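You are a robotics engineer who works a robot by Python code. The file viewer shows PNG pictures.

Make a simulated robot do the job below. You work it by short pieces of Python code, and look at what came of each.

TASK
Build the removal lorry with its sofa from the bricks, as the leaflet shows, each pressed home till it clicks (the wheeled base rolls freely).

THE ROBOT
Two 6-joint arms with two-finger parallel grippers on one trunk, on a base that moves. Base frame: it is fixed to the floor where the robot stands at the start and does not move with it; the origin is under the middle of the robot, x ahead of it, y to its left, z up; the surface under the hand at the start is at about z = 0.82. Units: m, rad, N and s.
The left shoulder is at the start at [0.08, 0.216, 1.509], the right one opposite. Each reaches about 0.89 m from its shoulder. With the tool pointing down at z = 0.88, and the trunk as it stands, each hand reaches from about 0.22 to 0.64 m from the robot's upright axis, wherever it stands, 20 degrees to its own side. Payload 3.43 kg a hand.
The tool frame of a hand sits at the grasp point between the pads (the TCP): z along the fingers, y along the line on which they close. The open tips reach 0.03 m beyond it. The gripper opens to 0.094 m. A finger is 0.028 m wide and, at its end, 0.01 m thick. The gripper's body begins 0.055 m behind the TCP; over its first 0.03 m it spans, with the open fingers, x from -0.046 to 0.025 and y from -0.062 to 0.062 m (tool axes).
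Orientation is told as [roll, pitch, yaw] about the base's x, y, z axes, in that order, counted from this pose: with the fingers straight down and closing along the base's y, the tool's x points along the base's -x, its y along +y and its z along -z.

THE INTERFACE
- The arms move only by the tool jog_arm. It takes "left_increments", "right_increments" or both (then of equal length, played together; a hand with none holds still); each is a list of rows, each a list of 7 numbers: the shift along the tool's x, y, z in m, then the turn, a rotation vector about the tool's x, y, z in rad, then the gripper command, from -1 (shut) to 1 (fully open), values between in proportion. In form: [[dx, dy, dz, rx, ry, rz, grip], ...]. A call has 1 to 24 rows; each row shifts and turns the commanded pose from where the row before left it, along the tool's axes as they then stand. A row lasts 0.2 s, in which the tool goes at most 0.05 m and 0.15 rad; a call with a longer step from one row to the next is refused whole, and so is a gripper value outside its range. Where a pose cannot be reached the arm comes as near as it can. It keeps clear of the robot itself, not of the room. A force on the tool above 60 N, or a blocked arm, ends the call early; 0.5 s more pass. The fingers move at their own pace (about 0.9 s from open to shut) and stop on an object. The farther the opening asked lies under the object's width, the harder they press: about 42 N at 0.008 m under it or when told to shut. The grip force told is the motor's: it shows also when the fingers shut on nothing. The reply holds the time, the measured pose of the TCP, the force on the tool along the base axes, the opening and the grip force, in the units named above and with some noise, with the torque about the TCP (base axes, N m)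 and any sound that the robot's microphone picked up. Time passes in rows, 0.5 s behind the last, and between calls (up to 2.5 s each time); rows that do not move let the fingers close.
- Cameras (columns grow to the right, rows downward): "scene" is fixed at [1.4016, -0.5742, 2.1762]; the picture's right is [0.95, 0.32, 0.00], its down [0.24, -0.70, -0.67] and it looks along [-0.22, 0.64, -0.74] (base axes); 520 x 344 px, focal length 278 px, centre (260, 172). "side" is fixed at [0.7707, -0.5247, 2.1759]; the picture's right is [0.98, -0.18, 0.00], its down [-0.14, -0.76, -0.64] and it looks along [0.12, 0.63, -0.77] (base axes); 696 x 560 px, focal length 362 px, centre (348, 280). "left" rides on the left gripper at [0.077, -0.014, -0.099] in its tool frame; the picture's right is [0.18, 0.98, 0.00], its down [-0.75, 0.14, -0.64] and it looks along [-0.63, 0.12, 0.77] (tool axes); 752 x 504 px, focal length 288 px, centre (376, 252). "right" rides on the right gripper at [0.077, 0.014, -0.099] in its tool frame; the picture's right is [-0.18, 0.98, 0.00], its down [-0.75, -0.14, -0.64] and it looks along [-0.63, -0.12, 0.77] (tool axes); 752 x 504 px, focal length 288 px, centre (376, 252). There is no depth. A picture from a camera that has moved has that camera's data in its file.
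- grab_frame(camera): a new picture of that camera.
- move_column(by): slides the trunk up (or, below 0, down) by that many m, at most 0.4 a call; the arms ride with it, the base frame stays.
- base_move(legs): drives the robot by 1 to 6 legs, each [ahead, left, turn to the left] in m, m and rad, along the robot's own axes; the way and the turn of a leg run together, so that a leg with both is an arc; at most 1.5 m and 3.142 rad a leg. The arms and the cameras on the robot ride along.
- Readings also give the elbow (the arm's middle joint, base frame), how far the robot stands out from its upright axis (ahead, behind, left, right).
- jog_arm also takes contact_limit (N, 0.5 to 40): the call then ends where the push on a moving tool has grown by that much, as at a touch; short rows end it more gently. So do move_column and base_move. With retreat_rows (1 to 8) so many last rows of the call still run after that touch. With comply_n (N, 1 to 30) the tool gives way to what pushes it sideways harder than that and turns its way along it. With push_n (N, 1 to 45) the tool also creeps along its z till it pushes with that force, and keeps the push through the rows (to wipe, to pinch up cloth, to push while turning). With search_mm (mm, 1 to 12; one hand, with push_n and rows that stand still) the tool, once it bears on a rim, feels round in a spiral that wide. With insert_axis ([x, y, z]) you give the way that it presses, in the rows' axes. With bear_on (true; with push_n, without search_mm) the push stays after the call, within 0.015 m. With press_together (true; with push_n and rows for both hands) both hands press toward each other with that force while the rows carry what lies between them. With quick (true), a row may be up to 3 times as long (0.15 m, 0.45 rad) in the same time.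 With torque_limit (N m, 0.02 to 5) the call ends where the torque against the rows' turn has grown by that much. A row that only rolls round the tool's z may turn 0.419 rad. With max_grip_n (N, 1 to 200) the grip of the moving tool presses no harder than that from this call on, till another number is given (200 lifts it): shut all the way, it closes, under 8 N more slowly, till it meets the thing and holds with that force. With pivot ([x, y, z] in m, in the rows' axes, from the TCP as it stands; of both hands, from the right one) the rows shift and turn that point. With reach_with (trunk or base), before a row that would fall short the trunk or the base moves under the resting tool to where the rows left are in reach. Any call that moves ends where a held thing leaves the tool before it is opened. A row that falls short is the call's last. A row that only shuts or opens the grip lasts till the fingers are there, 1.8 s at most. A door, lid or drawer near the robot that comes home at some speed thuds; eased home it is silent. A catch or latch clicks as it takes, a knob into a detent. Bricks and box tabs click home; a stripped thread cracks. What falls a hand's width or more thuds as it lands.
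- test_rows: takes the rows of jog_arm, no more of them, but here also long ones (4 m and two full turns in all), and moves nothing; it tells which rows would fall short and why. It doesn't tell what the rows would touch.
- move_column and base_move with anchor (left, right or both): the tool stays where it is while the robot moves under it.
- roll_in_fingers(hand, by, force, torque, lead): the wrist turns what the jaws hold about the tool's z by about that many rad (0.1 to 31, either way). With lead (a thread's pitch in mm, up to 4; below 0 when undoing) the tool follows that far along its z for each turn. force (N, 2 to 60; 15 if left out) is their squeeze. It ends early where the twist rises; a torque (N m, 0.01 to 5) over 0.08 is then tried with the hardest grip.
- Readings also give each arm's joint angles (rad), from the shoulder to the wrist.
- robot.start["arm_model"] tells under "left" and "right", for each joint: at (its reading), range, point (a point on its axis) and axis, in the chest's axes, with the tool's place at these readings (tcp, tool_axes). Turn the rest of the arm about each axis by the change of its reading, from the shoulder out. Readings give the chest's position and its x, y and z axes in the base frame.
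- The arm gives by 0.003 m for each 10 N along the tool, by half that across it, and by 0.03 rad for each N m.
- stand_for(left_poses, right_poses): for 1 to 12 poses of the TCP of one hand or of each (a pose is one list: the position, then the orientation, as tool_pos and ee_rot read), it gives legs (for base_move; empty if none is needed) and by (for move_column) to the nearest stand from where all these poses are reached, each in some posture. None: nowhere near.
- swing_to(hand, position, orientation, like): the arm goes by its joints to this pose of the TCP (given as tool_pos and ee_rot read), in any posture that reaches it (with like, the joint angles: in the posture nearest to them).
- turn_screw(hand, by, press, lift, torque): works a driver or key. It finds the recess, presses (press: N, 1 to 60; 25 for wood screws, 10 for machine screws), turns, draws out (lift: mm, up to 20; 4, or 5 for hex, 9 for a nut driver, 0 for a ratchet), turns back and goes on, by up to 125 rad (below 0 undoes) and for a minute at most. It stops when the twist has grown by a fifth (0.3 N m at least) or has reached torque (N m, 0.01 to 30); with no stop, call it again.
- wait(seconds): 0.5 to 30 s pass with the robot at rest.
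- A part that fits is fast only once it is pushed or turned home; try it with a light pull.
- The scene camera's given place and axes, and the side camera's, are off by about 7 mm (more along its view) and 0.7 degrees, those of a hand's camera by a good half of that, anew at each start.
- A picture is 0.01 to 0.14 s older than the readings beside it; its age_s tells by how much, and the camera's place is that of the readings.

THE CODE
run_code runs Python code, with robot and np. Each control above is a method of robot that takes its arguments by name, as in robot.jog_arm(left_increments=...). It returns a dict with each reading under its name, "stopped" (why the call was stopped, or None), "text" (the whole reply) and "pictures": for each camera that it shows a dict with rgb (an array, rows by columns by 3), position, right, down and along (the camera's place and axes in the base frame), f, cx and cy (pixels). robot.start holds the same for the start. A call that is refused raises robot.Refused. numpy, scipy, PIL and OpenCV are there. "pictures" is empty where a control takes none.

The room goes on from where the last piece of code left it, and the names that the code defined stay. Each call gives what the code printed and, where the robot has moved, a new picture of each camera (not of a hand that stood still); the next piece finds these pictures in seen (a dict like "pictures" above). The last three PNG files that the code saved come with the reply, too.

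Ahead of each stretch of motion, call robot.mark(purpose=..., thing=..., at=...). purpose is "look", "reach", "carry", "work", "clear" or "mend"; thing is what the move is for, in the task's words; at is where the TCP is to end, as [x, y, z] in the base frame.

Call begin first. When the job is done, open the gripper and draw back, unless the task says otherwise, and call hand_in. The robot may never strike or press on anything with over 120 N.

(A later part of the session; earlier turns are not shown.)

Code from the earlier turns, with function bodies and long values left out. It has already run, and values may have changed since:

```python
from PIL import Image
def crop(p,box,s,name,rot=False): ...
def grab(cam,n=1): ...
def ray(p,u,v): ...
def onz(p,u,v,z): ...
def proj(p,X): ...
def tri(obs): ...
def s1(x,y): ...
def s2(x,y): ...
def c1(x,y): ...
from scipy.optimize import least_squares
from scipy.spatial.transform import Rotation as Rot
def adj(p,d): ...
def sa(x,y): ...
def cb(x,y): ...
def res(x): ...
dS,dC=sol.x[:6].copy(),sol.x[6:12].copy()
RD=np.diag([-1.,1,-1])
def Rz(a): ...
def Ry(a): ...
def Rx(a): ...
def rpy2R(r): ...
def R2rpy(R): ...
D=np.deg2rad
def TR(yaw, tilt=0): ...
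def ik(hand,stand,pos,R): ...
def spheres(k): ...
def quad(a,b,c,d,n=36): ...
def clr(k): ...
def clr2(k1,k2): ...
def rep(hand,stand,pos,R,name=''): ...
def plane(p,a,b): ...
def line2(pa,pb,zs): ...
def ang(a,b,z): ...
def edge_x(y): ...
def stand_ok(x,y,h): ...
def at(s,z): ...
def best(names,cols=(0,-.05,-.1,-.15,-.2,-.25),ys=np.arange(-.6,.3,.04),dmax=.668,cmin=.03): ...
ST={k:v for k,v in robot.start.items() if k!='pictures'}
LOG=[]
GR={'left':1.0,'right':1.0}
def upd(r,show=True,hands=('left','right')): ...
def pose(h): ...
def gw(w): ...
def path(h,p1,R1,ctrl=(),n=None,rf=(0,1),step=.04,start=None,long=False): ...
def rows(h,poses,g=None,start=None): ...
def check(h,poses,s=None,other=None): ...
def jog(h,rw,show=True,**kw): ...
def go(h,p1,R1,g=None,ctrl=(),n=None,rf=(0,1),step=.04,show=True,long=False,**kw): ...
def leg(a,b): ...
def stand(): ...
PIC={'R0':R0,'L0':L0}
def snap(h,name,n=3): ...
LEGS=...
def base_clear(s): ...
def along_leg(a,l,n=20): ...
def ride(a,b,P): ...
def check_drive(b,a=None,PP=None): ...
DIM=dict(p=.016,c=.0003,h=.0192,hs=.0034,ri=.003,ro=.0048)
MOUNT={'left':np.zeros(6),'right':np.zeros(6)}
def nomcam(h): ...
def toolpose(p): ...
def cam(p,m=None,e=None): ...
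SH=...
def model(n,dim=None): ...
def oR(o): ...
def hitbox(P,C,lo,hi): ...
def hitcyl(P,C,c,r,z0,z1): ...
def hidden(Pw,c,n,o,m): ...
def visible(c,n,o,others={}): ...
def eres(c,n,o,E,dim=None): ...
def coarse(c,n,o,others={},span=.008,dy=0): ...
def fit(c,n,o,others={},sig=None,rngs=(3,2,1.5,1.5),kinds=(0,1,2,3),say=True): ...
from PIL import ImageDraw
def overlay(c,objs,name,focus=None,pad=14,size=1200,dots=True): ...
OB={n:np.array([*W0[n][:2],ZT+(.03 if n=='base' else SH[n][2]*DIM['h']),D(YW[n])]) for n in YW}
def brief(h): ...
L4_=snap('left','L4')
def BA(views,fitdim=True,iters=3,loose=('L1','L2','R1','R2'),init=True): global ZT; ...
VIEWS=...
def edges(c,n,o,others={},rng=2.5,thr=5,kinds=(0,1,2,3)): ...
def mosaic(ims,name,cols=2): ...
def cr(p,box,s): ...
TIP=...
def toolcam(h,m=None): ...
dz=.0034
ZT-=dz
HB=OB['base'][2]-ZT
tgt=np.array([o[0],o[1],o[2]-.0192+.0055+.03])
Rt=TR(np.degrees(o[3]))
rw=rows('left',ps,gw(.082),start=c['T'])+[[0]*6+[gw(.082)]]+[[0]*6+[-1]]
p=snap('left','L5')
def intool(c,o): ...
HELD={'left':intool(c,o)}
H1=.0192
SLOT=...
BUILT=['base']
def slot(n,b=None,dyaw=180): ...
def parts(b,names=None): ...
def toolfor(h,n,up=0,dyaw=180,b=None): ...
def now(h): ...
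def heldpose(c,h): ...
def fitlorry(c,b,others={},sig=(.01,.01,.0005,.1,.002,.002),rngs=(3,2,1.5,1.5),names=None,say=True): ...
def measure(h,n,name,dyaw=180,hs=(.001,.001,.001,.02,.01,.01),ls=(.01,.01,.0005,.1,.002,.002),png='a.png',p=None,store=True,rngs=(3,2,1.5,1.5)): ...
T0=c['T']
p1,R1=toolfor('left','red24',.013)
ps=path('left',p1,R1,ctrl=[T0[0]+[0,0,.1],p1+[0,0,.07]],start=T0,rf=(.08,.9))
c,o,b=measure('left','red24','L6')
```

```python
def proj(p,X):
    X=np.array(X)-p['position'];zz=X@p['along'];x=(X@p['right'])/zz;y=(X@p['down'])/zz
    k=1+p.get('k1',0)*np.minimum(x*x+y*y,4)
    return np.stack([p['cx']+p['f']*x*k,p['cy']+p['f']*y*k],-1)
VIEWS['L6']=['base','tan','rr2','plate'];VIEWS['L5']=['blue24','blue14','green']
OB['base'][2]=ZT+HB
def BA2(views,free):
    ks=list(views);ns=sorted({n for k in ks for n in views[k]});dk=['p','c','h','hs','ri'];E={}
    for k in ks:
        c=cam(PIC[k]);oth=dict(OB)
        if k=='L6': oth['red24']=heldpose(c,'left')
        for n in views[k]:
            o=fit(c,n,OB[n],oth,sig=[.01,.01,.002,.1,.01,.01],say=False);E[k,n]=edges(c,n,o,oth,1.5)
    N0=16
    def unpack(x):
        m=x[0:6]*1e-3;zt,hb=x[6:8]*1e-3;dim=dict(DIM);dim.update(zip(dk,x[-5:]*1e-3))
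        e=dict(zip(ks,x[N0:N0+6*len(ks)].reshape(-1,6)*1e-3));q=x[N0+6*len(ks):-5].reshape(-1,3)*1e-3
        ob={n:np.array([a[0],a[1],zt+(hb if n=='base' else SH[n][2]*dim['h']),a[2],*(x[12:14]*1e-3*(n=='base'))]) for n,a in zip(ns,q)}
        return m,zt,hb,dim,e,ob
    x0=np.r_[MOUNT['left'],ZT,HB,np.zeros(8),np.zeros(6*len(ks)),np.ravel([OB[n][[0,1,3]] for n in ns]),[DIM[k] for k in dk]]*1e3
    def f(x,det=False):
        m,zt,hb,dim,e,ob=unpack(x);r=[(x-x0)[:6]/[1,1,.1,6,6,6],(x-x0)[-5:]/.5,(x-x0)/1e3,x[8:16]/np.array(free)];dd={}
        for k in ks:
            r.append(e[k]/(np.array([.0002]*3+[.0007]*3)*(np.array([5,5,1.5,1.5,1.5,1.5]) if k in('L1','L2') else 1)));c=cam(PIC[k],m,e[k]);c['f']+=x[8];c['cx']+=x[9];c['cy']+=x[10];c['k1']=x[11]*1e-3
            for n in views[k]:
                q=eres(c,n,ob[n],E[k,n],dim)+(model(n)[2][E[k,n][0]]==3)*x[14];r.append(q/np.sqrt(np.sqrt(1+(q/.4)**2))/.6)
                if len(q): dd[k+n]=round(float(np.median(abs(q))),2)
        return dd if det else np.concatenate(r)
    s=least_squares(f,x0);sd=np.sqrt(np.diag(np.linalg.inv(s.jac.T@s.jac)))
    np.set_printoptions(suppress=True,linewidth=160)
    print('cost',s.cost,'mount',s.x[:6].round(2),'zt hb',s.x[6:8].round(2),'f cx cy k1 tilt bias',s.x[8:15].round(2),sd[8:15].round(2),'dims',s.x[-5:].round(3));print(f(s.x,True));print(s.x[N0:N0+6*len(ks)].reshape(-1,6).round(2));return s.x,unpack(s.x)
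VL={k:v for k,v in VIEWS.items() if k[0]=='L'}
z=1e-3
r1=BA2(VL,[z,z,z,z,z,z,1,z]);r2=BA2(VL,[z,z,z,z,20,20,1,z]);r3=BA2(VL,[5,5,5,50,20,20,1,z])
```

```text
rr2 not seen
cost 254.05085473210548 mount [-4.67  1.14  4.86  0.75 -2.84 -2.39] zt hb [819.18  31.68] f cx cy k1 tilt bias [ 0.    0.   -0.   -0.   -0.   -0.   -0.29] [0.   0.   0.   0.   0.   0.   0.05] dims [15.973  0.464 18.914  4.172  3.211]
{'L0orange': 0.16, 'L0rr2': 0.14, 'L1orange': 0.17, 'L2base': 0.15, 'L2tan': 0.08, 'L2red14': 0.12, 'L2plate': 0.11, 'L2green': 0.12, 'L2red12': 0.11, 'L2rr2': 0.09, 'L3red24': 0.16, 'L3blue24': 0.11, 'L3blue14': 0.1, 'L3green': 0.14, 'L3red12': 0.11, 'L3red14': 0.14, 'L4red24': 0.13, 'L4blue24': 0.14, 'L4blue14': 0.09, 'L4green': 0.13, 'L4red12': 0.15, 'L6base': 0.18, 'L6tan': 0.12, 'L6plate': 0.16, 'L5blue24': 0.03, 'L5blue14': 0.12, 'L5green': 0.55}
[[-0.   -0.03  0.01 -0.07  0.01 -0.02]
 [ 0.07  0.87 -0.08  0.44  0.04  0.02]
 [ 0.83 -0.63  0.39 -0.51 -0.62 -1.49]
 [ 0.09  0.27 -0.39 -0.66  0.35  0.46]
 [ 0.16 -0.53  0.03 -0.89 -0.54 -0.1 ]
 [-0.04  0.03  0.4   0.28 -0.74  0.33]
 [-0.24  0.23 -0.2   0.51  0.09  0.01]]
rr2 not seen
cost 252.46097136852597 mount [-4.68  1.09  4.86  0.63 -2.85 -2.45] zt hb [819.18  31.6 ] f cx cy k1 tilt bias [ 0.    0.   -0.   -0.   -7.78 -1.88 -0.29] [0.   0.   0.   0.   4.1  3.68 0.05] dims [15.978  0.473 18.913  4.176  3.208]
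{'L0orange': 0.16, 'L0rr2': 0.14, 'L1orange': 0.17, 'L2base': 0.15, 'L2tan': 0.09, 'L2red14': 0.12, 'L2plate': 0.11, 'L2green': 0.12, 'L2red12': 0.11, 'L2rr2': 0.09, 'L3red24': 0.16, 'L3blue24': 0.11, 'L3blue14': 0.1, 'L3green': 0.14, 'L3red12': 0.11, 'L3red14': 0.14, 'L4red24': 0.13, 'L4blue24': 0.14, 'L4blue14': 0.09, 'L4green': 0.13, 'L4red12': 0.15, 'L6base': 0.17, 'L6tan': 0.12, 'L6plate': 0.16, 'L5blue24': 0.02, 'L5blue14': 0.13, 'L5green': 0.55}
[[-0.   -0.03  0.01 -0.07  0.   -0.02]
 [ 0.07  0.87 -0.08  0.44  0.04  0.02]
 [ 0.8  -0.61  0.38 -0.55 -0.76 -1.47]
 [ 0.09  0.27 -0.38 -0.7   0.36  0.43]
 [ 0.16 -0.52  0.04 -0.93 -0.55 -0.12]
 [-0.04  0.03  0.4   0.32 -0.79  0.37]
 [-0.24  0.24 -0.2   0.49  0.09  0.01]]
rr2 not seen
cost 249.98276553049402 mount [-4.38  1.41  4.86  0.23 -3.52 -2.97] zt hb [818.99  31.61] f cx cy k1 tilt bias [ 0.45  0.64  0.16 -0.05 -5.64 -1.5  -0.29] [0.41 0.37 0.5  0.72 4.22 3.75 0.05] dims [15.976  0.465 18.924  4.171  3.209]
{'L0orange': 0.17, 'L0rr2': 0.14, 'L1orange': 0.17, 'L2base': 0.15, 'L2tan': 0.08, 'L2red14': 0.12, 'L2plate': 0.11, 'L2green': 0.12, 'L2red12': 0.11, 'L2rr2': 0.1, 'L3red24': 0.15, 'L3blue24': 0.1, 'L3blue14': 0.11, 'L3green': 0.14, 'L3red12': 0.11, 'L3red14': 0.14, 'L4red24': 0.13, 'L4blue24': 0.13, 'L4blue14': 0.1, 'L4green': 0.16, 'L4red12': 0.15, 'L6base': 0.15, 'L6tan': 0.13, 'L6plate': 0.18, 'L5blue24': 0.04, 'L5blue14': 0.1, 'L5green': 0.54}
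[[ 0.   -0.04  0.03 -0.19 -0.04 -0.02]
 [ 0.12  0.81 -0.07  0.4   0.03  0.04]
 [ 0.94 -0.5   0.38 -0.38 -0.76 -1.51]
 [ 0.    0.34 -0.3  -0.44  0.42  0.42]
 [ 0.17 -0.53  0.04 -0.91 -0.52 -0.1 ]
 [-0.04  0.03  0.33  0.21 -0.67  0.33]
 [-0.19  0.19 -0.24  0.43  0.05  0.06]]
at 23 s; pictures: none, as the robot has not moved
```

```python
m,ZT,HB,dim,e,ob=r1[1];MOUNT['left']=m;DIM.update(dim);OB.update({n:v[:4] for n,v in ob.items()})
BIAS={'left':-.29,'right':-.2}
def eres(c,n,o,E,dim=None):
    I,q,N=E;M=model(n,dim);return ((proj(c,M[0][I]@oR(o).T+o[:3])-q)*N).sum(1)+(M[2][I]==3)*BIAS[c['hand']]
c5=cam(PIC['L5']);o=fit(c5,'red24',OB['red24'],OB,sig=[.01,.01,.0005,.2,.001,.001]);HELD['left']=intool(c5,o)
del OB['red24']
HS=(.001,.001,.0005,.02,.001,.001);LS=(.01,.01,.0005,.1,.0005,.0005)
c,o,b=measure('left','red24','L6',p=PIC['L6'],hs=HS,ls=LS)
p1,R1=toolfor('left','red24',.0062)
ps=path('left',p1,R1,start=c['T'],n=2);rw=rows('left',ps,start=c['T']);print(np.round(rw,4))
jog('left',rw,False);brief('left')
c,o,b=measure('left','red24','L7',hs=HS,ls=LS)
```

```text
red24 [932.6   24.88 838.68] [-5.81 -0.01 -0.03] n 170 med 0.13
  in tool mm [ 1.09 -0.14 15.71] rot deg [ 0.11  0.17 -0.25]
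red24 [768.81 327.04 881.75] [-96.8   -0.08   0.09] n 169 med 0.13
  in tool mm [ 1.08 -0.15 15.58] rot deg [ 0.11  0.17 -0.27]
lorry [775.71 373.15 850.38] [83.06 -0.   -0.  ] {'base': (226, 0.17)}
  part minus slot (lorry axes) mm [ 1.31  1.28 12.17] rot deg [ 0.08 -0.08  0.14]
[[-0.0006  0.0006  0.003  -0.0007 -0.0008  0.0013 -1.    ]
 [-0.0006  0.0006  0.003  -0.0007 -0.0008  0.0013 -1.    ]]
left t 23.3 pos [0.7689, 0.3224, 0.8914] rot [0.0, -0.004, -1.692] F [0.2, 0.2, 0.4] T [-0.01, 0.0, 0.01] w 0.0626 42.0 chest [0.6783, 0.6896, 1.4193]
red24 [770.3  324.67 876.06] [-96.82  -0.06   0.06] n 170 med 0.13
  in tool mm [ 1.08 -0.15 15.6 ] rot deg [ 0.12  0.17 -0.28]
lorry [776.13 373.29 850.17] [83.06 -0.01 -0.  ] {'base': (211, 0.19)}
  part minus slot (lorry axes) mm [-1.06 -0.09  6.7 ] rot deg [ 0.07 -0.06  0.12]
at 23 s; pictures: scene, left, side, a.png
```

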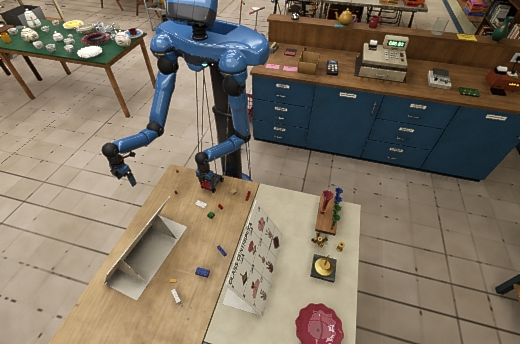

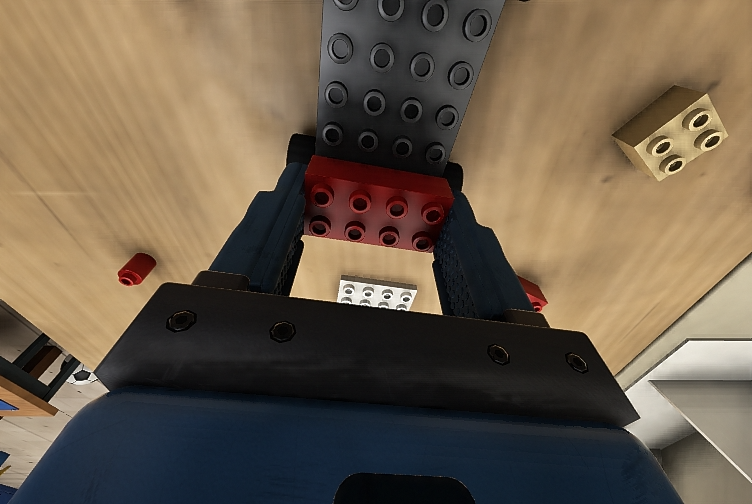

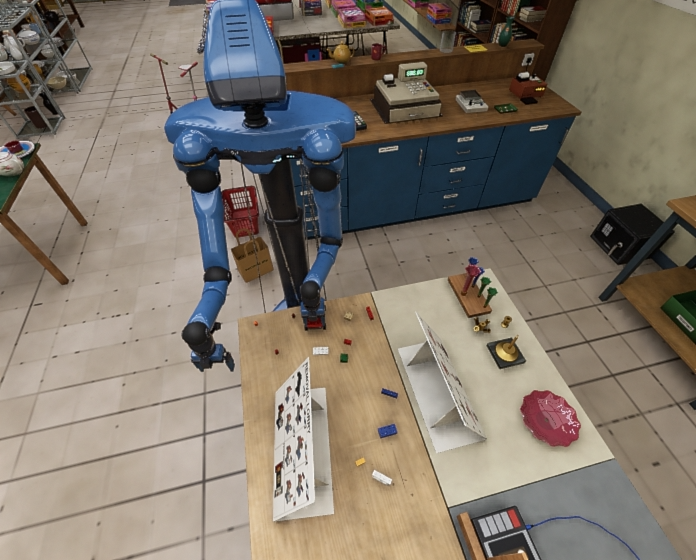

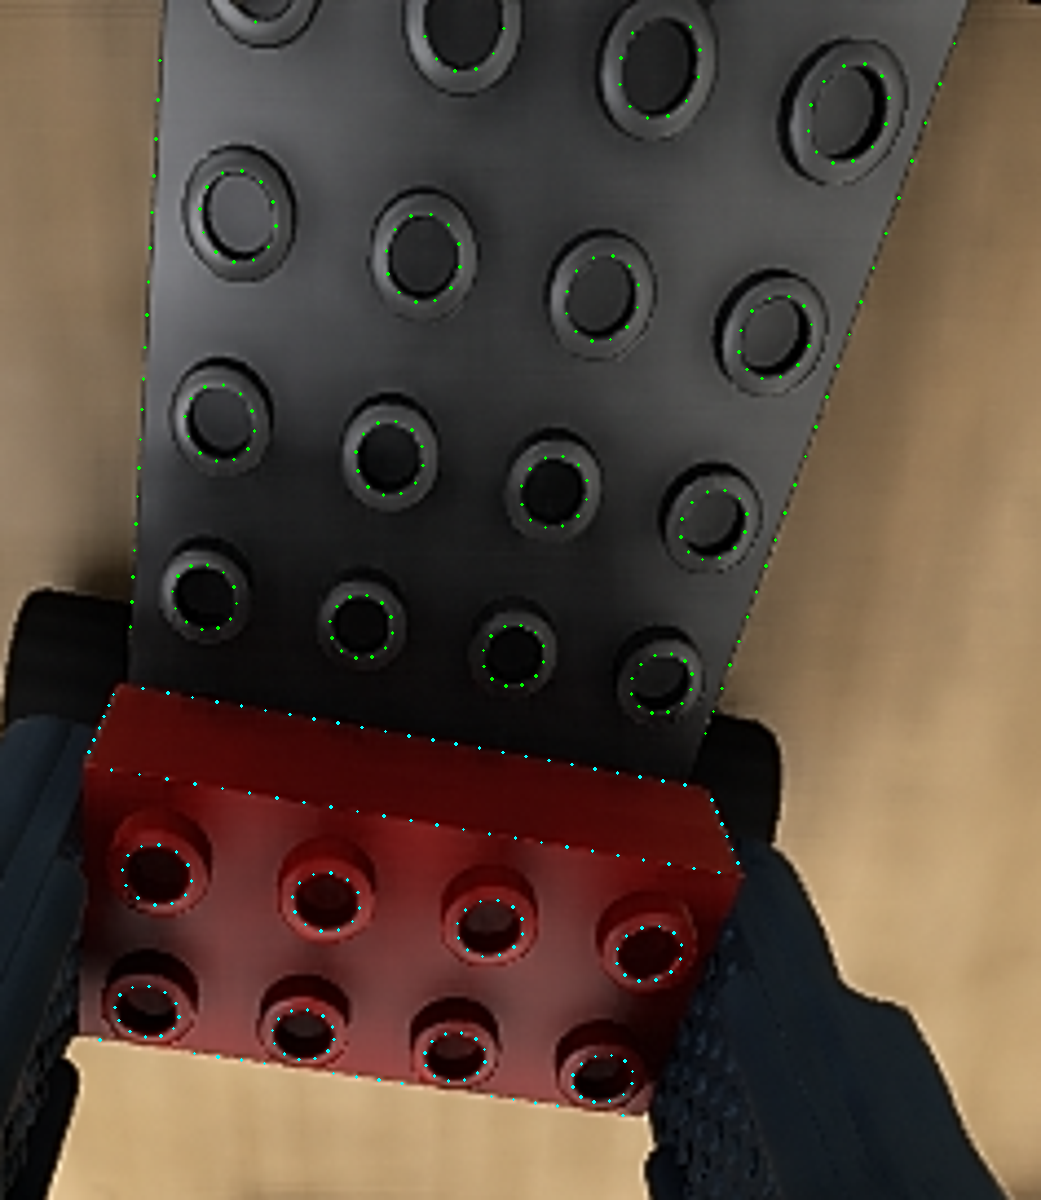

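```python
p1,R1=toolfor('left','red24',.0058);R1=c['T'][1]
ps=[(p1,R1),(p1-[0,0,.0004],R1)]+[(p1-[0,0,.0004+.001*i],R1) for i in range(1,7)]
rw=rows('left',ps,start=c['T'])
robot.mark(purpose='work',thing='red 2x4 brick',at=toolfor('left','red24')[0].tolist())
jog('left',rw,contact_limit=5)
c,o,b=measure('left','red24','L8',hs=HS,ls=LS)
```

```text
clock: 25.4
left_tool_pos: [0.7688, 0.3238, 0.888]
left_ee_rot: [0.0, -0.004, -1.692]
left_force: [0.0, -0.9, 0.9]
left_torque: [-0.02, 0.04, 0.02]
left_grip_width: 0.0626
left_gripper_force: 41.9
left_joint angles: [-0.237, -0.223, 0.0, 2.023, 0.0, -1.798, 0.284]
left_elbow: [0.8946, 0.6176, 1.0553]
right_tool_pos: [0.4103, 0.1102, 1.0328]
right_ee_rot: [0.002, -0.001, -1.74]
right_force: [0.5, -0.2, -0.4]
right_torque: [0.02, -0.04, 0.0]
right_grip_width: 0.0938
right_gripper_force: 0.1
right_joint angles: [-0.091, 0.597, 0.0, 1.401, 0.0, -1.998, 0.091]
right_elbow: [0.4346, 0.4133, 1.1384]
left joints allow a turn about the tool's z of: [3.142, -2.618]
trunk travel left (down, up): [-0.75, 0.09]
robot x, y, heading: [0.6795, 0.6903, -1.74]
stands out: [0.663, 0.388, 0.358, 0.382]
chest position: [0.6783, 0.6896, 1.4192]
chest axes: [[-0.1691, -0.9856, -0.0002], [0.9856, -0.1691, 0.0], [0.0, -0.0002, 1.0]]
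stopped in row 8 (left hand): the force on the tool changed by as much as was asked; the commanded pose now lies on the row's line, as far along as the tool got
red24 [770.52 326.03 872.24] [-96.8   -0.13   0.02] n 170 med 0.16
  in tool mm [ 1.06 -0.15 15.63] rot deg [ 0.12  0.15 -0.26]
lorry [776.18 373.68 849.52] [83.16 -0.    0.  ] {'base': (219, 0.21)}
  part minus slot (lorry axes) mm [-0.07 -0.05  3.52] rot deg [ 0.13 -0.02  0.04]
at 26 s; pictures: scene, left, side, a.png
```

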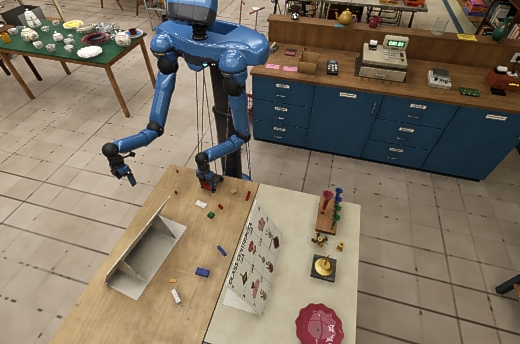

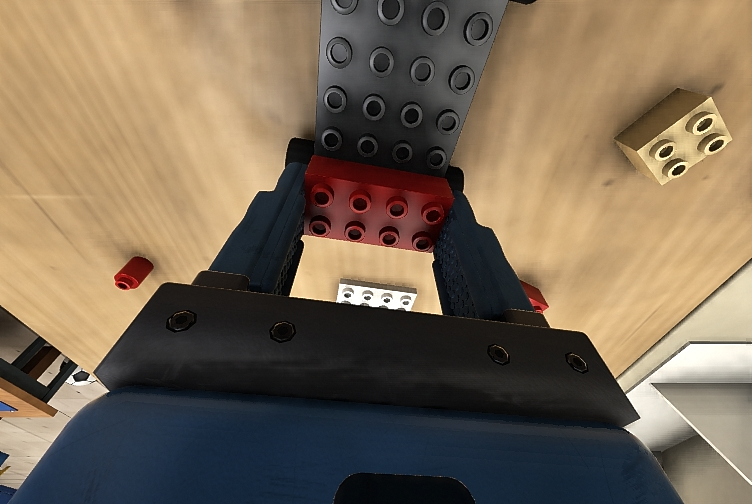

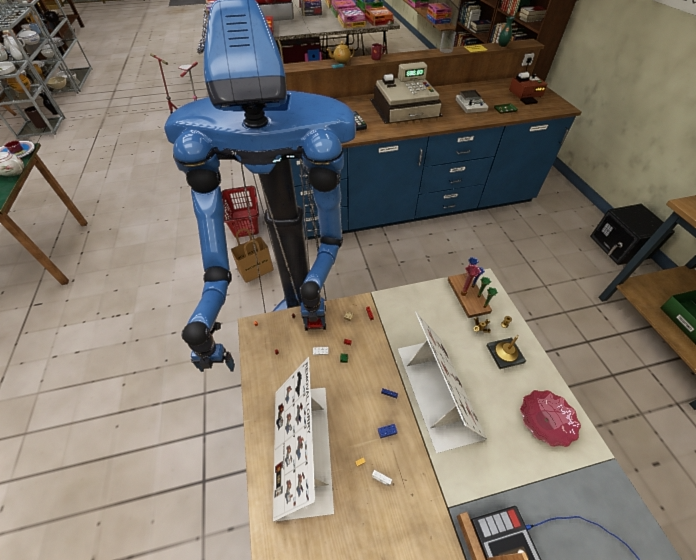

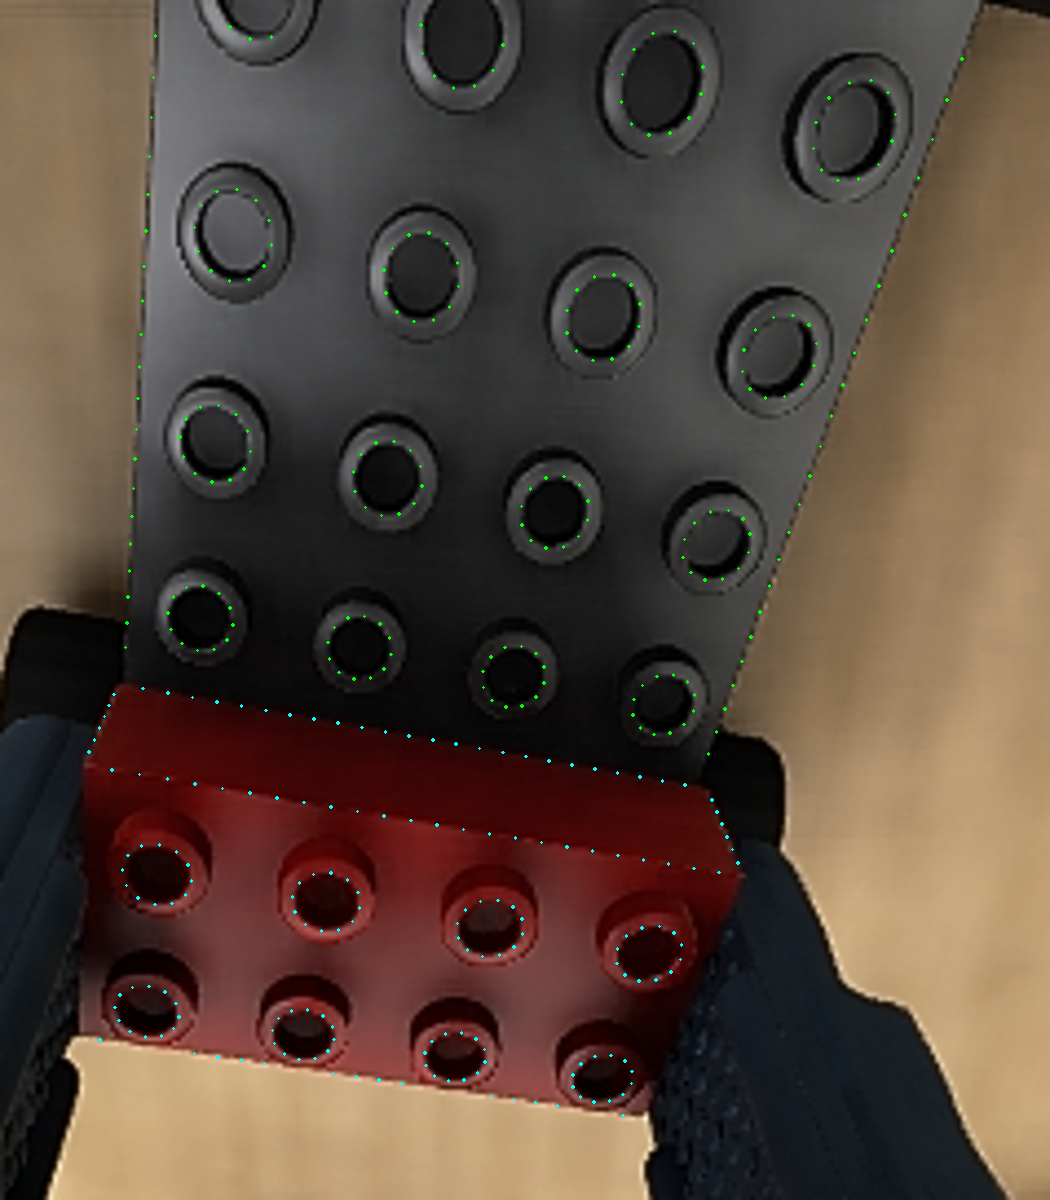

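```python
jog('left',[[0]*6+[-1]]*4,False,push_n=28);brief('left');print(LOG[-1]['text'].split('chest axes')[1])
c,o,b=measure('left','red24','L9',hs=(.001,.001,.002,.02,.003,.003),ls=LS)
```

```text
left t 26.5 pos [0.7698, 0.322, 0.8847] rot [0.001, -0.007, -1.692] F [4.5, -2.0, 24.8] T [0.12, -0.2, -0.06] w 0.0626 42.3 chest [0.679, 0.6919, 1.4192]
   !! None {'left_mean force': [2.84, -0.03, 17.13], 'right_mean force': [0.36, 0.12, -0.01], 'heard': 'click'}
: [[-0.169, -0.9856, 0.0009], [0.9856, -0.169, 0.0002], [-0.0001, 0.0009, 1.0]]
heard: click
red24 [771.4  325.33 870.06] [-96.91  -0.09  -0.17] n 163 med 0.16
  in tool mm [ 1.02 -0.13 15.65] rot deg [ 0.15  0.13 -0.24]
lorry [777.18 372.96 850.86] [83.06 -0.    0.  ] {'base': (218, 0.2)}
  part minus slot (lorry axes) mm [-0.06 -0.02  0.  ] rot deg [0.1  0.17 0.03]
at 27 s; pictures: scene, left, side, a.png
```

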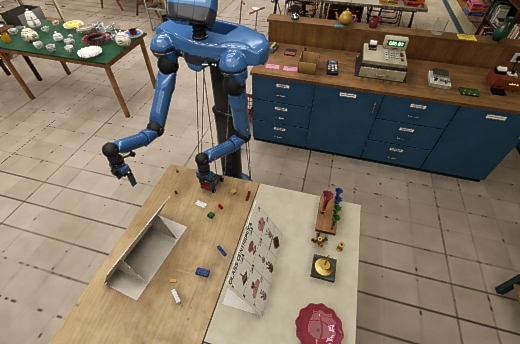

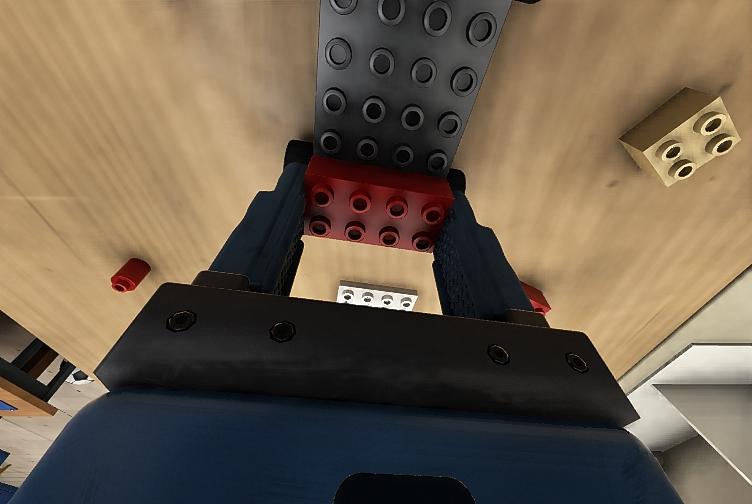

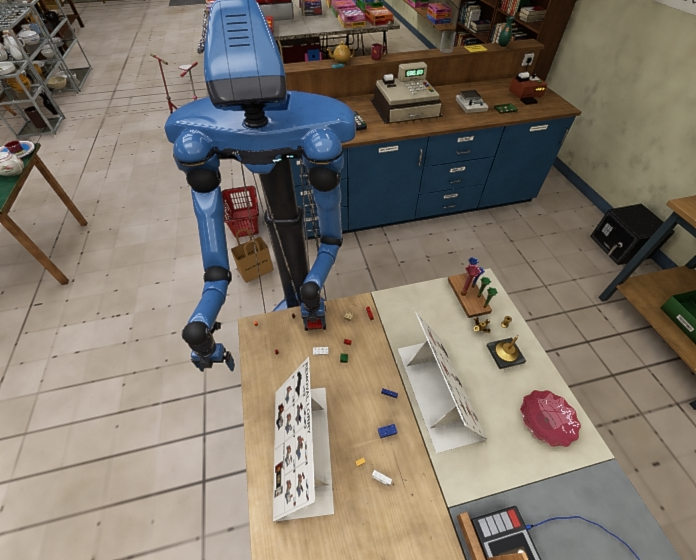

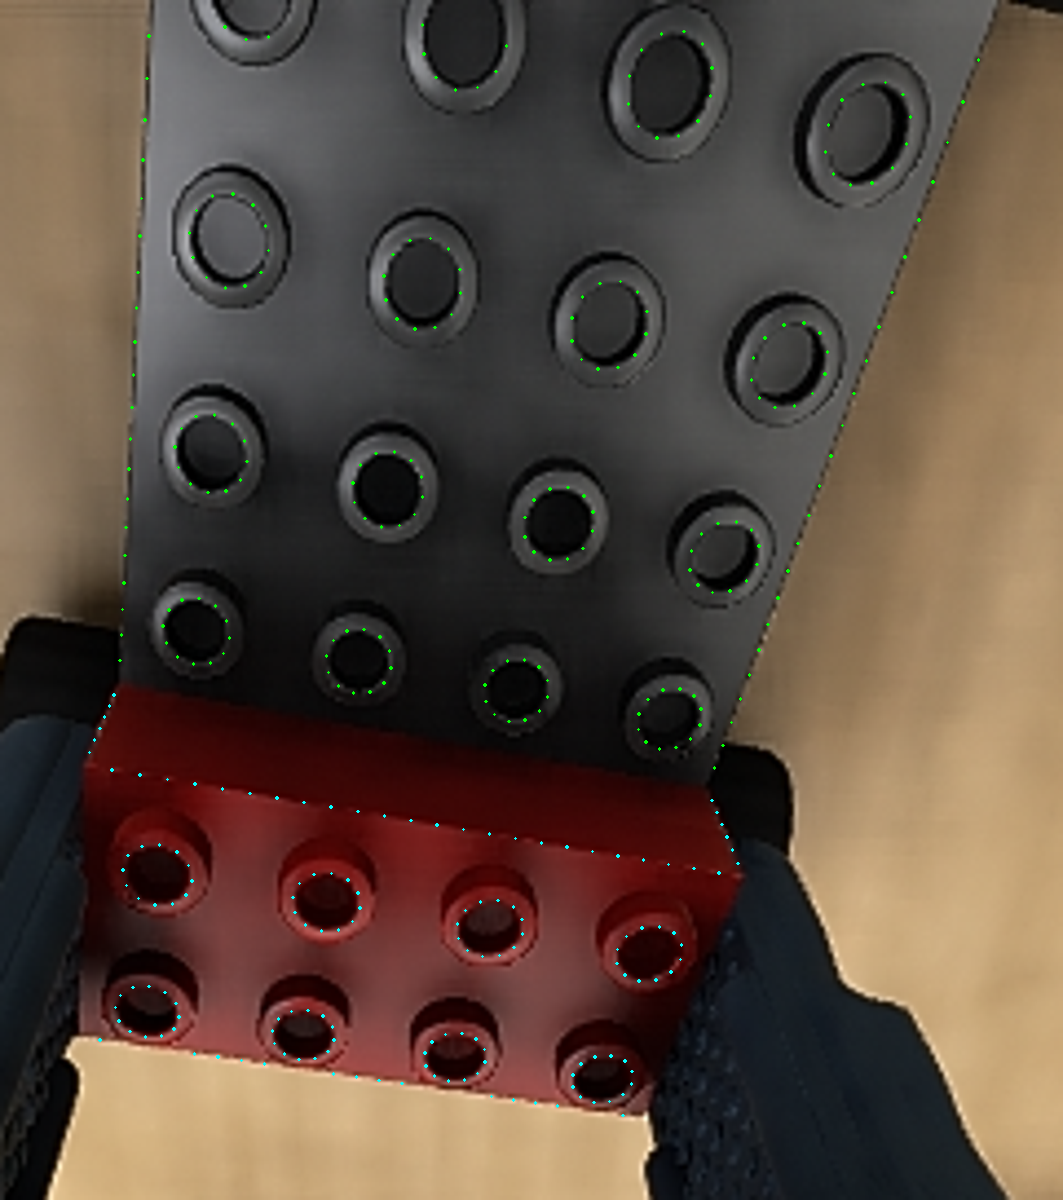

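```python
BUILT.append('red24')
upd(robot.wait(seconds=0.5),False);brief('left')
def shoulder(s,h='left'): return np.array(s[:2])+(Rz(D(s[2]))@[.08,.2157*(1 if h=='left' else -1),0])[:2]
def cable_clear(s):
    return min((np.array(s[:2])+(Rz(D(s[2]))@[.10,yy,0])[:2])@[-.053,1]-(.443-.053*.429) for yy in(-.125,.125))
def far_stand(xy,r,hs=range(-150,-110,5)):
    for h in hs:
        cand=[(min(base_clear(np.array([x,y,h])),cable_clear((x,y,h))+.015),x,y) for x in np.arange(.67,.79,.005) for y in np.arange(.6,.76,.005) if np.linalg.norm(shoulder((x,y,h))-xy)<=r]
        if cand: m=max(cand);print(h,np.round(m,3),'cable %.3f'%cable_clear((m[1],m[2],h)),shoulder((m[1],m[2],h)).round(3))
far_stand(OB['blue24'][:2],.635);print();far_stand(OB['tile'][:2],.665)
```

```text
left t 27.0 pos [0.7698, 0.3221, 0.8847] rot [0.001, -0.007, -1.692] F [4.5, -0.8, 23.0] T [0.13, -0.03, 0.02] w 0.0626 42.0 chest [0.6793, 0.6923, 1.4191]
   !! None {'left_mean force': [3.94, -0.67, 23.18], 'right_mean force': [0.11, 0.23, -0.14]}
-150 [0.069 0.73  0.67 ] cable 0.054 [0.769 0.443]
-145 [0.067 0.72  0.67 ] cable 0.052 [0.778 0.447]
-140 [0.066 0.72  0.67 ] cable 0.051 [0.797 0.453]
-135 [0.062 0.71  0.665] cable 0.047 [0.806 0.456]
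-130 [0.054 0.71  0.66 ] cable 0.043 [0.824 0.46 ]
-125 [0.05 0.7  0.65] cable 0.037 [0.831 0.461]
-120 [0.037 0.695 0.64 ] cable 0.031 [0.842 0.463]
-115 [0.023 0.695 0.63 ] cable 0.026 [0.857 0.466]

-150 [0.049 0.74  0.65 ] cable 0.034 [0.779 0.423]
-145 [0.043 0.715 0.645] cable 0.028 [0.773 0.422]
-140 [0.037 0.705 0.64 ] cable 0.022 [0.782 0.423]
-135 [0.032 0.71  0.635] cable 0.017 [0.806 0.426]
-130 [0.024 0.69  0.625] cable 0.010 [0.804 0.425]
-125 [0.017 0.695 0.615] cable 0.002 [0.826 0.426]
-120 [0.005 0.7   0.6  ] cable -0.010 [0.847 0.423]
at 27 s; pictures: scene, side
```

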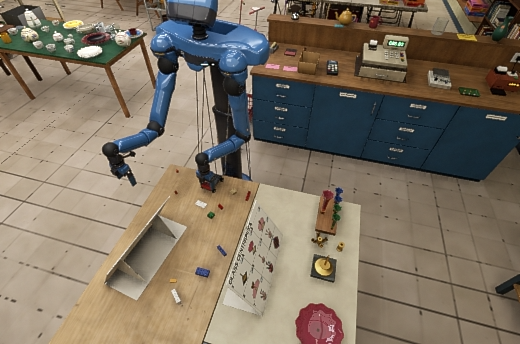

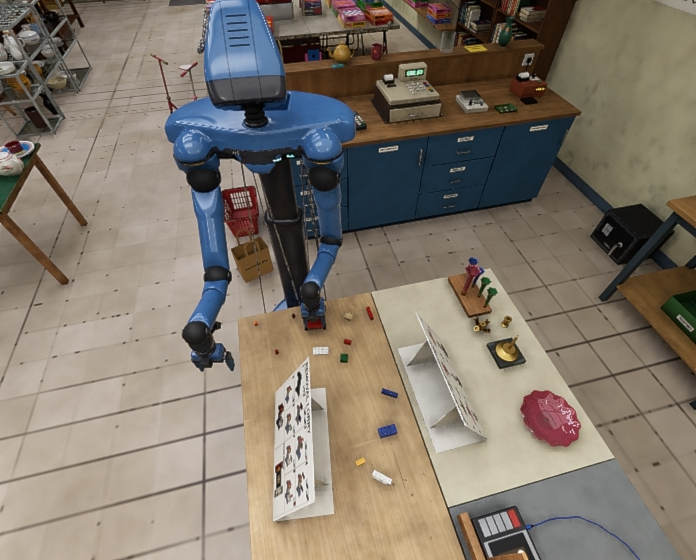

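```python
jog('left',[[0,0,-.004,0,0,0,-1],[0,0,-.0035,0,0,0,-1]],False);brief('left')
BUILT.remove('red24')
c,o,b=measure('left','red24','L10',hs=(.001,.001,.002,.02,.003,.003),ls=(.01,.01,.005,.1,.01,.03));BUILT.append('red24')
```

```text
left t 27.7 pos [0.7703, 0.3236, 0.8844] rot [0.001, -0.002, -1.693] F [-0.1, -0.7, 2.5] T [-0.05, 0.01, -0.01] w 0.0626 42.0 chest [0.6781, 0.6897, 1.4196]
red24 [771.   325.31 870.42] [-96.63  -0.08  -0.07] n 164 med 0.16
  in tool mm [ 1.02 -0.15 15.62] rot deg [ 0.13  0.11 -0.3 ]
lorry [776.62 372.99 851.3 ] [83.28 -0.41 -0.11] {'base': (216, 0.17)}
  part minus slot (lorry axes) mm [-0.06 -0.14  0.01] rot deg [0.5  0.18 0.1 ]
at 28 s; pictures: scene, side, a.png
```

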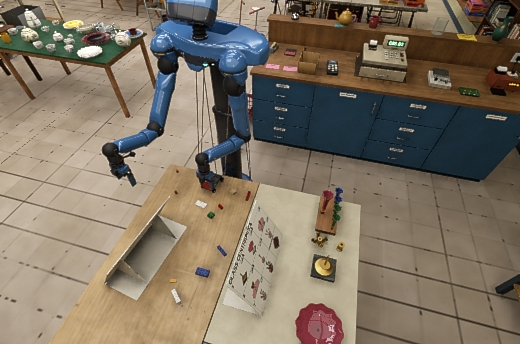

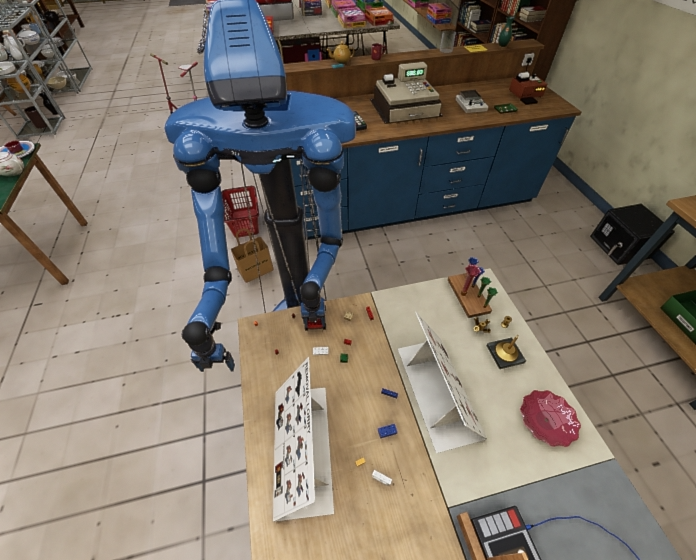

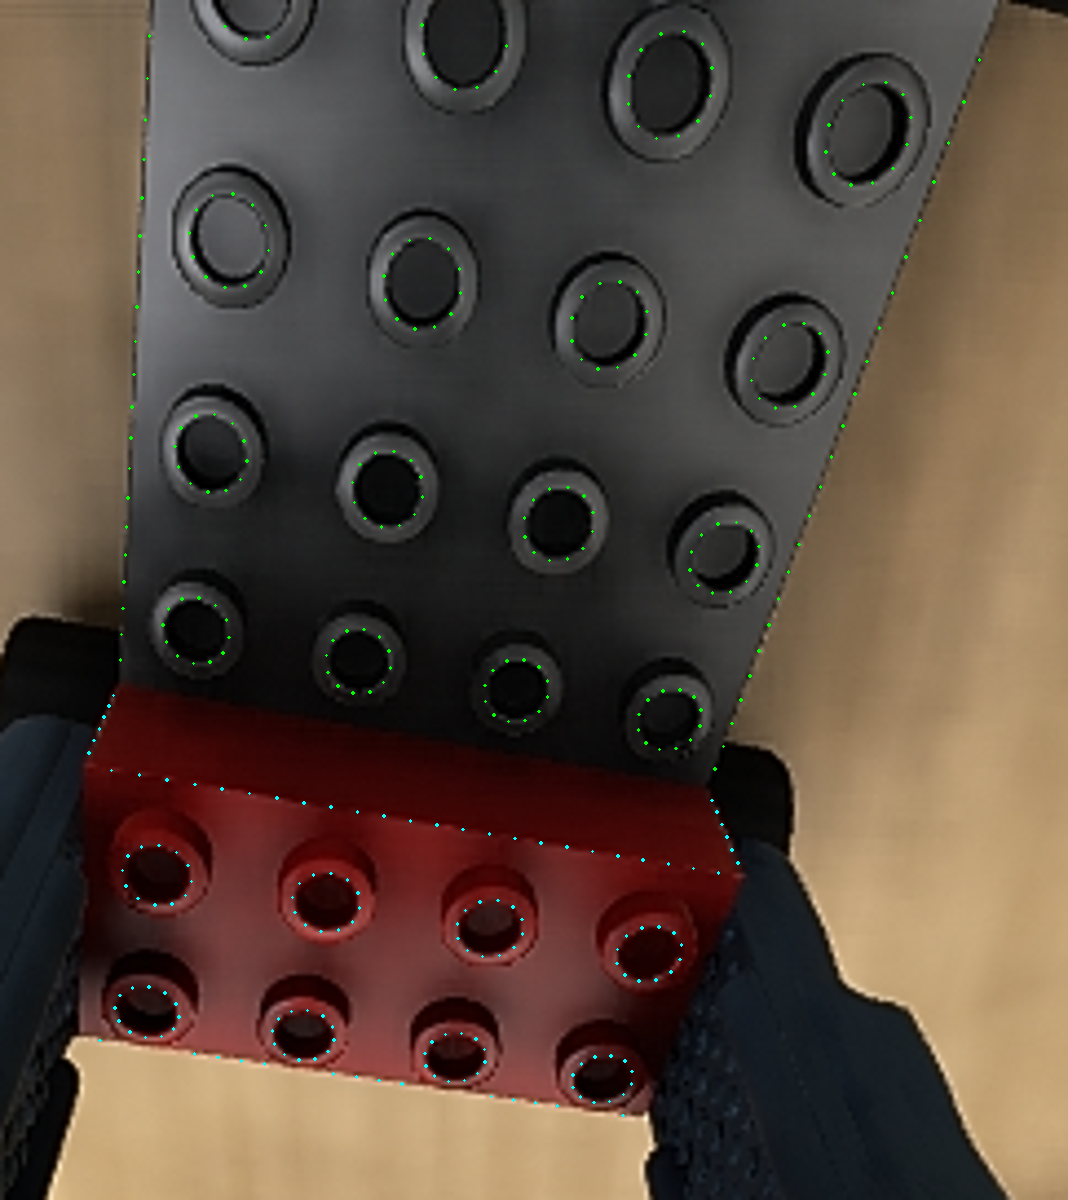

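```python
def bstand():
    x,y,h=ST['robot x, y, heading'];return (x,y,float(np.degrees(h)),ST['chest position'][2]-1.5086)
F1=(0.718,0.668,-138,-.09)
T0=c['T'];Pa=ride(F1,bstand(),(np.array([.835,.16,.95]),TR(-85)));print(Pa[0])
g=gw(.082)
robot.mark(purpose='clear',thing='red 2x4 brick',at=(T0[0]+[0,0,.03]).tolist())
jog('left',[[0,0,-.0007,0,0,0,-1],[0]*6+[g],[0,0,-.01,0,0,0,g],[0,0,-.022,0,0,0,g]],False);brief('left')
p=snap('left','L11');c=cam(p);b=fitlorry(c,OB['base'],sig=LS);OB['base']=b[:4];T0=c['T']
ps=path('left',*Pa,ctrl=[T0[0]+[.02,0,.035]],start=T0,n=15)
pr=path('right',pose('right')[0],TR(-99.7+105),n=15)
check('left',ps,other=pr);check('right',pr,other=ps)
check_drive(F1,bstand(),{'left':ps[-1],'right':pr[-1]})
```

```text
[1.086097   0.36418568 0.951     ]
left t 29.4 pos [0.7699, 0.3244, 0.9167] rot [0.002, -0.003, -1.703] F [0.0, -0.5, 0.6] T [0.0, -0.03, 0.03] w 0.0819 0.1 chest [0.6776, 0.6894, 1.4199]
lorry [776.   373.08 851.29] [82.72 -0.    0.  ] {'base': (219, 0.17), 'red24': (176, 0.13)}
left 15 rows; dmax 0.397 leaflets 0.150 other arm 0.266 jmin [-0.21 -0.3   2.13 -2.01 -0.03] jmax [ 0.95 -0.12  2.27 -1.91  0.28]
right 15 rows; dmax 0.568 leaflets 0.197 other arm 0.266 jmin [-0.09  0.59  1.4  -2.   -1.74] jmax [-0.09  0.59  1.4  -2.    0.04]
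base [0.034 0.031 0.029 0.03  0.033 0.037 0.044 0.052 0.058 0.062 0.065]
left leaflets 0.094 end [0.835 0.16  0.951]
right leaflets 0.227 end [0.148 0.38  1.033]
at 29 s; pictures: scene, left, side
```

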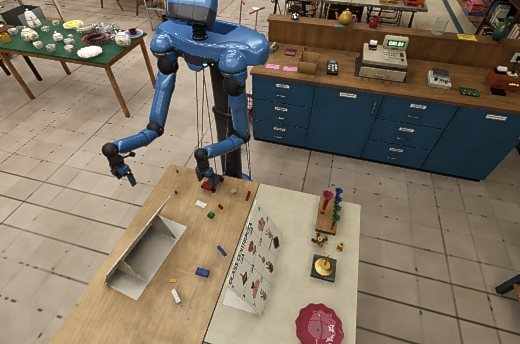

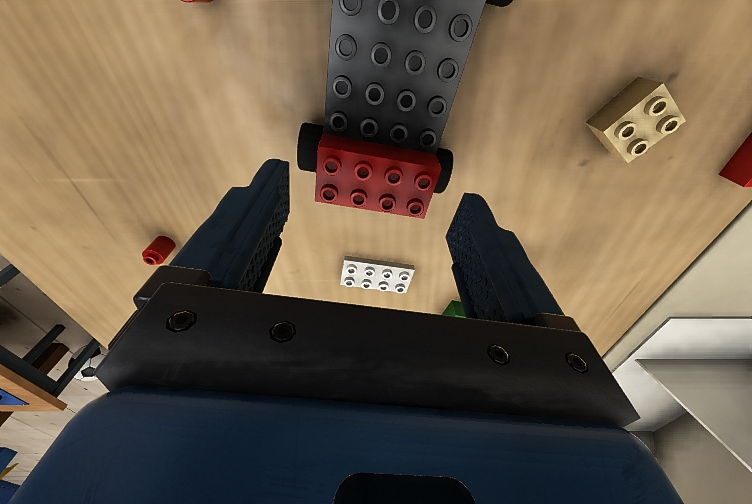

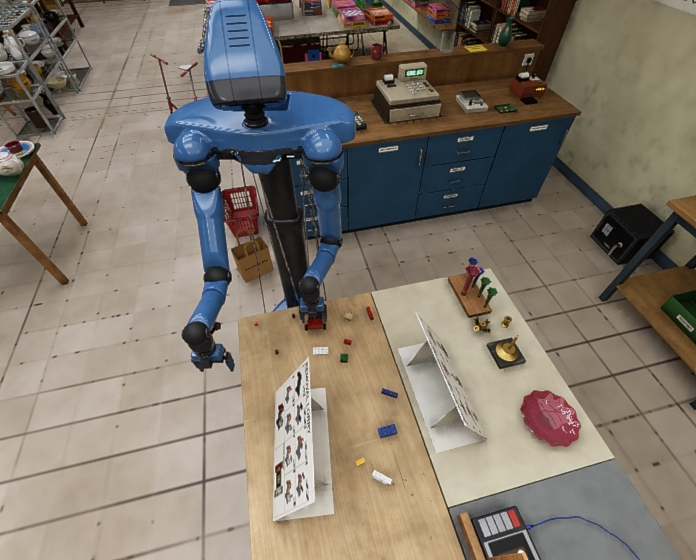

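```python
def jog2(rl,rr,**kw):
    r=robot.jog_arm(left_increments=rl,right_increments=rr,**kw);GR['left']=rl[-1][6];GR['right']=rr[-1][6];upd(r,False);brief('left');brief('right');return r
Pa=(Pa[0]-[0,0,.008],Pa[1])
ps=path('left',*Pa,ctrl=[T0[0]+[.02,0,.025]],start=T0,n=15)
robot.mark(purpose='reach',thing='blue 2x4 brick',at=[.9717,-.1555,.855])
jog2(rows('left',ps,start=T0),rows('right',pr))
snap('right','R3');snap('left','L12')
for via in [(0.683,0.692,-115,-.09),(0.688,0.69,-115,-.09)]:
    a=bstand();print(np.round([base_clear(s) for s in along_leg(a,leg(a,via),8)],3),np.round([base_clear(s) for s in along_leg(via,leg(via,F1),8)],3))
```

```text
left t 32.8 pos [1.0852, 0.3636, 0.9413] rot [0.004, 0.002, -0.813] F [-0.6, -0.1, -0.6] T [0.0, 0.01, -0.01] w 0.0819 0.0 chest [0.6777, 0.6893, 1.4199]
right t 32.8 pos [0.4106, 0.1112, 1.0312] rot [0.002, 0.005, 0.093] F [0.6, 0.1, 0.3] T [0.0, 0.04, -0.01] w 0.0938 0.0 chest [0.6777, 0.6893, 1.4199]
[0.034 0.034 0.034 0.035 0.037 0.039 0.042 0.045 0.048] [0.048 0.049 0.052 0.055 0.059 0.063 0.064 0.065 0.065]
[0.034 0.033 0.033 0.033 0.034 0.036 0.038 0.04  0.043] [0.043 0.045 0.048 0.052 0.056 0.061 0.063 0.064 0.065]
at 33 s; pictures: scene, right, left, side
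```

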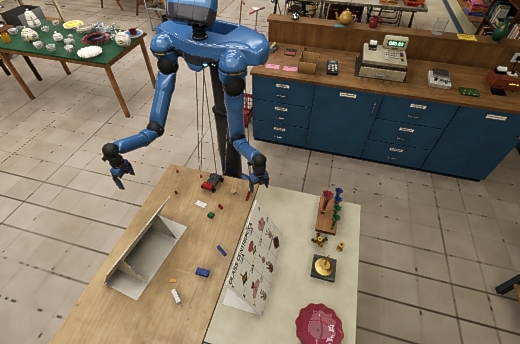

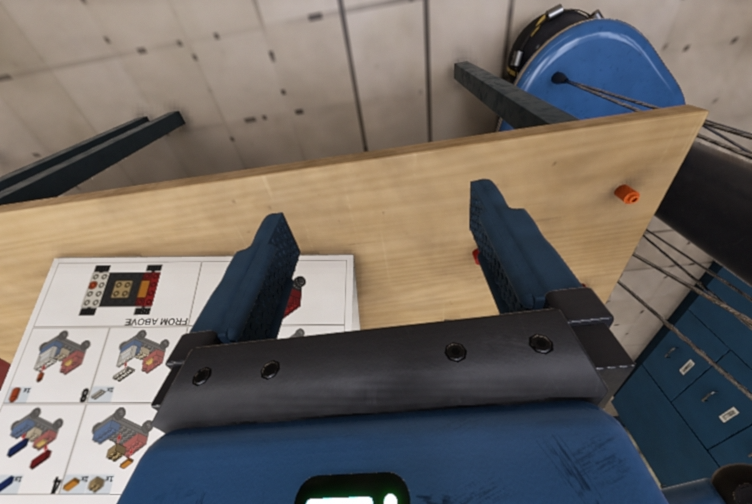

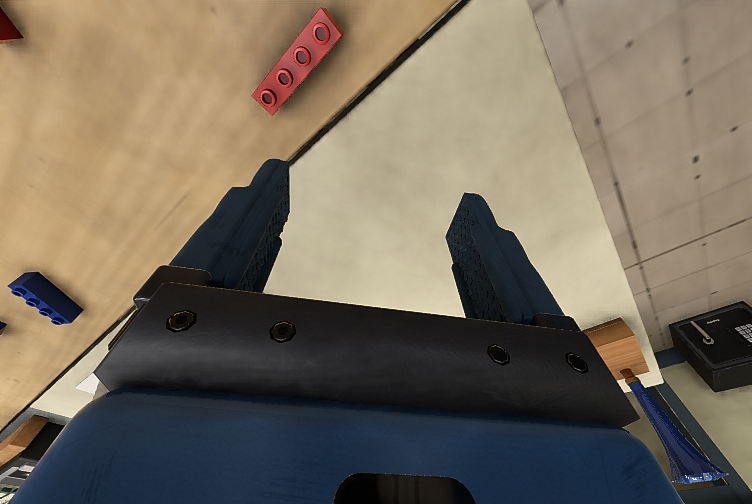

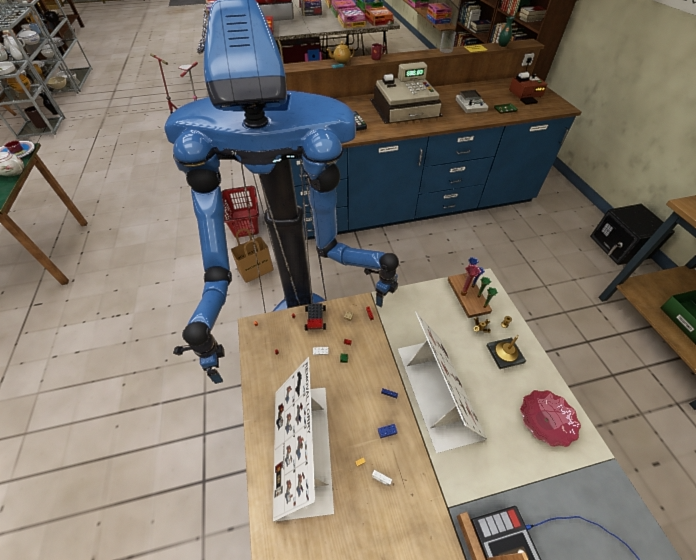

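```python
def base_outline(s,z):
    V=np.array([[.115,.195],[.115,-.195],[-.225,0]]);out=[]
    for a_ in np.linspace(0,2*np.pi,120):
        rr=np.linspace(.15,.4,200);q=rr[:,None]*[np.cos(a_),np.sin(a_)];m=np.full(200,9.)
        for i in range(3):
            a,b=V[i],V[(i+1)%3];t=np.clip((q-a)@(b-a)/((b-a)@(b-a)),0,1)
            m=np.minimum(m,np.linalg.norm(q-a-t[:,None]*(b-a),axis=1)-.12-.08*t*(1-t))
        out.append([*q[np.where(m<0)[0][-1]],z])
    return np.array(out)@Rz(D(s[2])).T+[s[0],s[1],0]
def drawpts(c,PP,box,sc,name):
    im=Image.fromarray(c['rgb']).crop(box);im=im.resize((im.width*sc,im.height*sc),Image.BICUBIC);d=ImageDraw.Draw(im)
    for P,col in PP:
        for q in (proj(c,P)-box[:2])*sc: d.ellipse([q[0]-2,q[1]-2,q[0]+2,q[1]+2],fill=col)
    im.save(name)
s=bstand();c=cam(PIC['R3'])
cab=np.array([[.196-.19*(z-.28)*1.08,yy,z] for z in np.arange(.28,1.3,.04) for yy in(-.123,.123)])@Rz(D(s[2])).T+[s[0],s[1],0]
drawpts(c,[(base_outline(s,.22),'lime'),(base_outline(s,.07),'yellow'),(np.c_[LEGS,np.zeros(len(LEGS))],'red'),(np.c_[LEGS,np.full(len(LEGS),.22)],'lime'),(cab,'cyan')],(430,0,752,400),3,'a.png')
Sx=adj(grab('side',2),dS);drawpts(Sx,[(cab,'cyan')],(180,100,380,340),5,'b.png')
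crop(PIC['R3'],(0,250,200,504),5,'c.png',True)
```

```text
at 33 s; pictures: a.png, b.png, c.png
```

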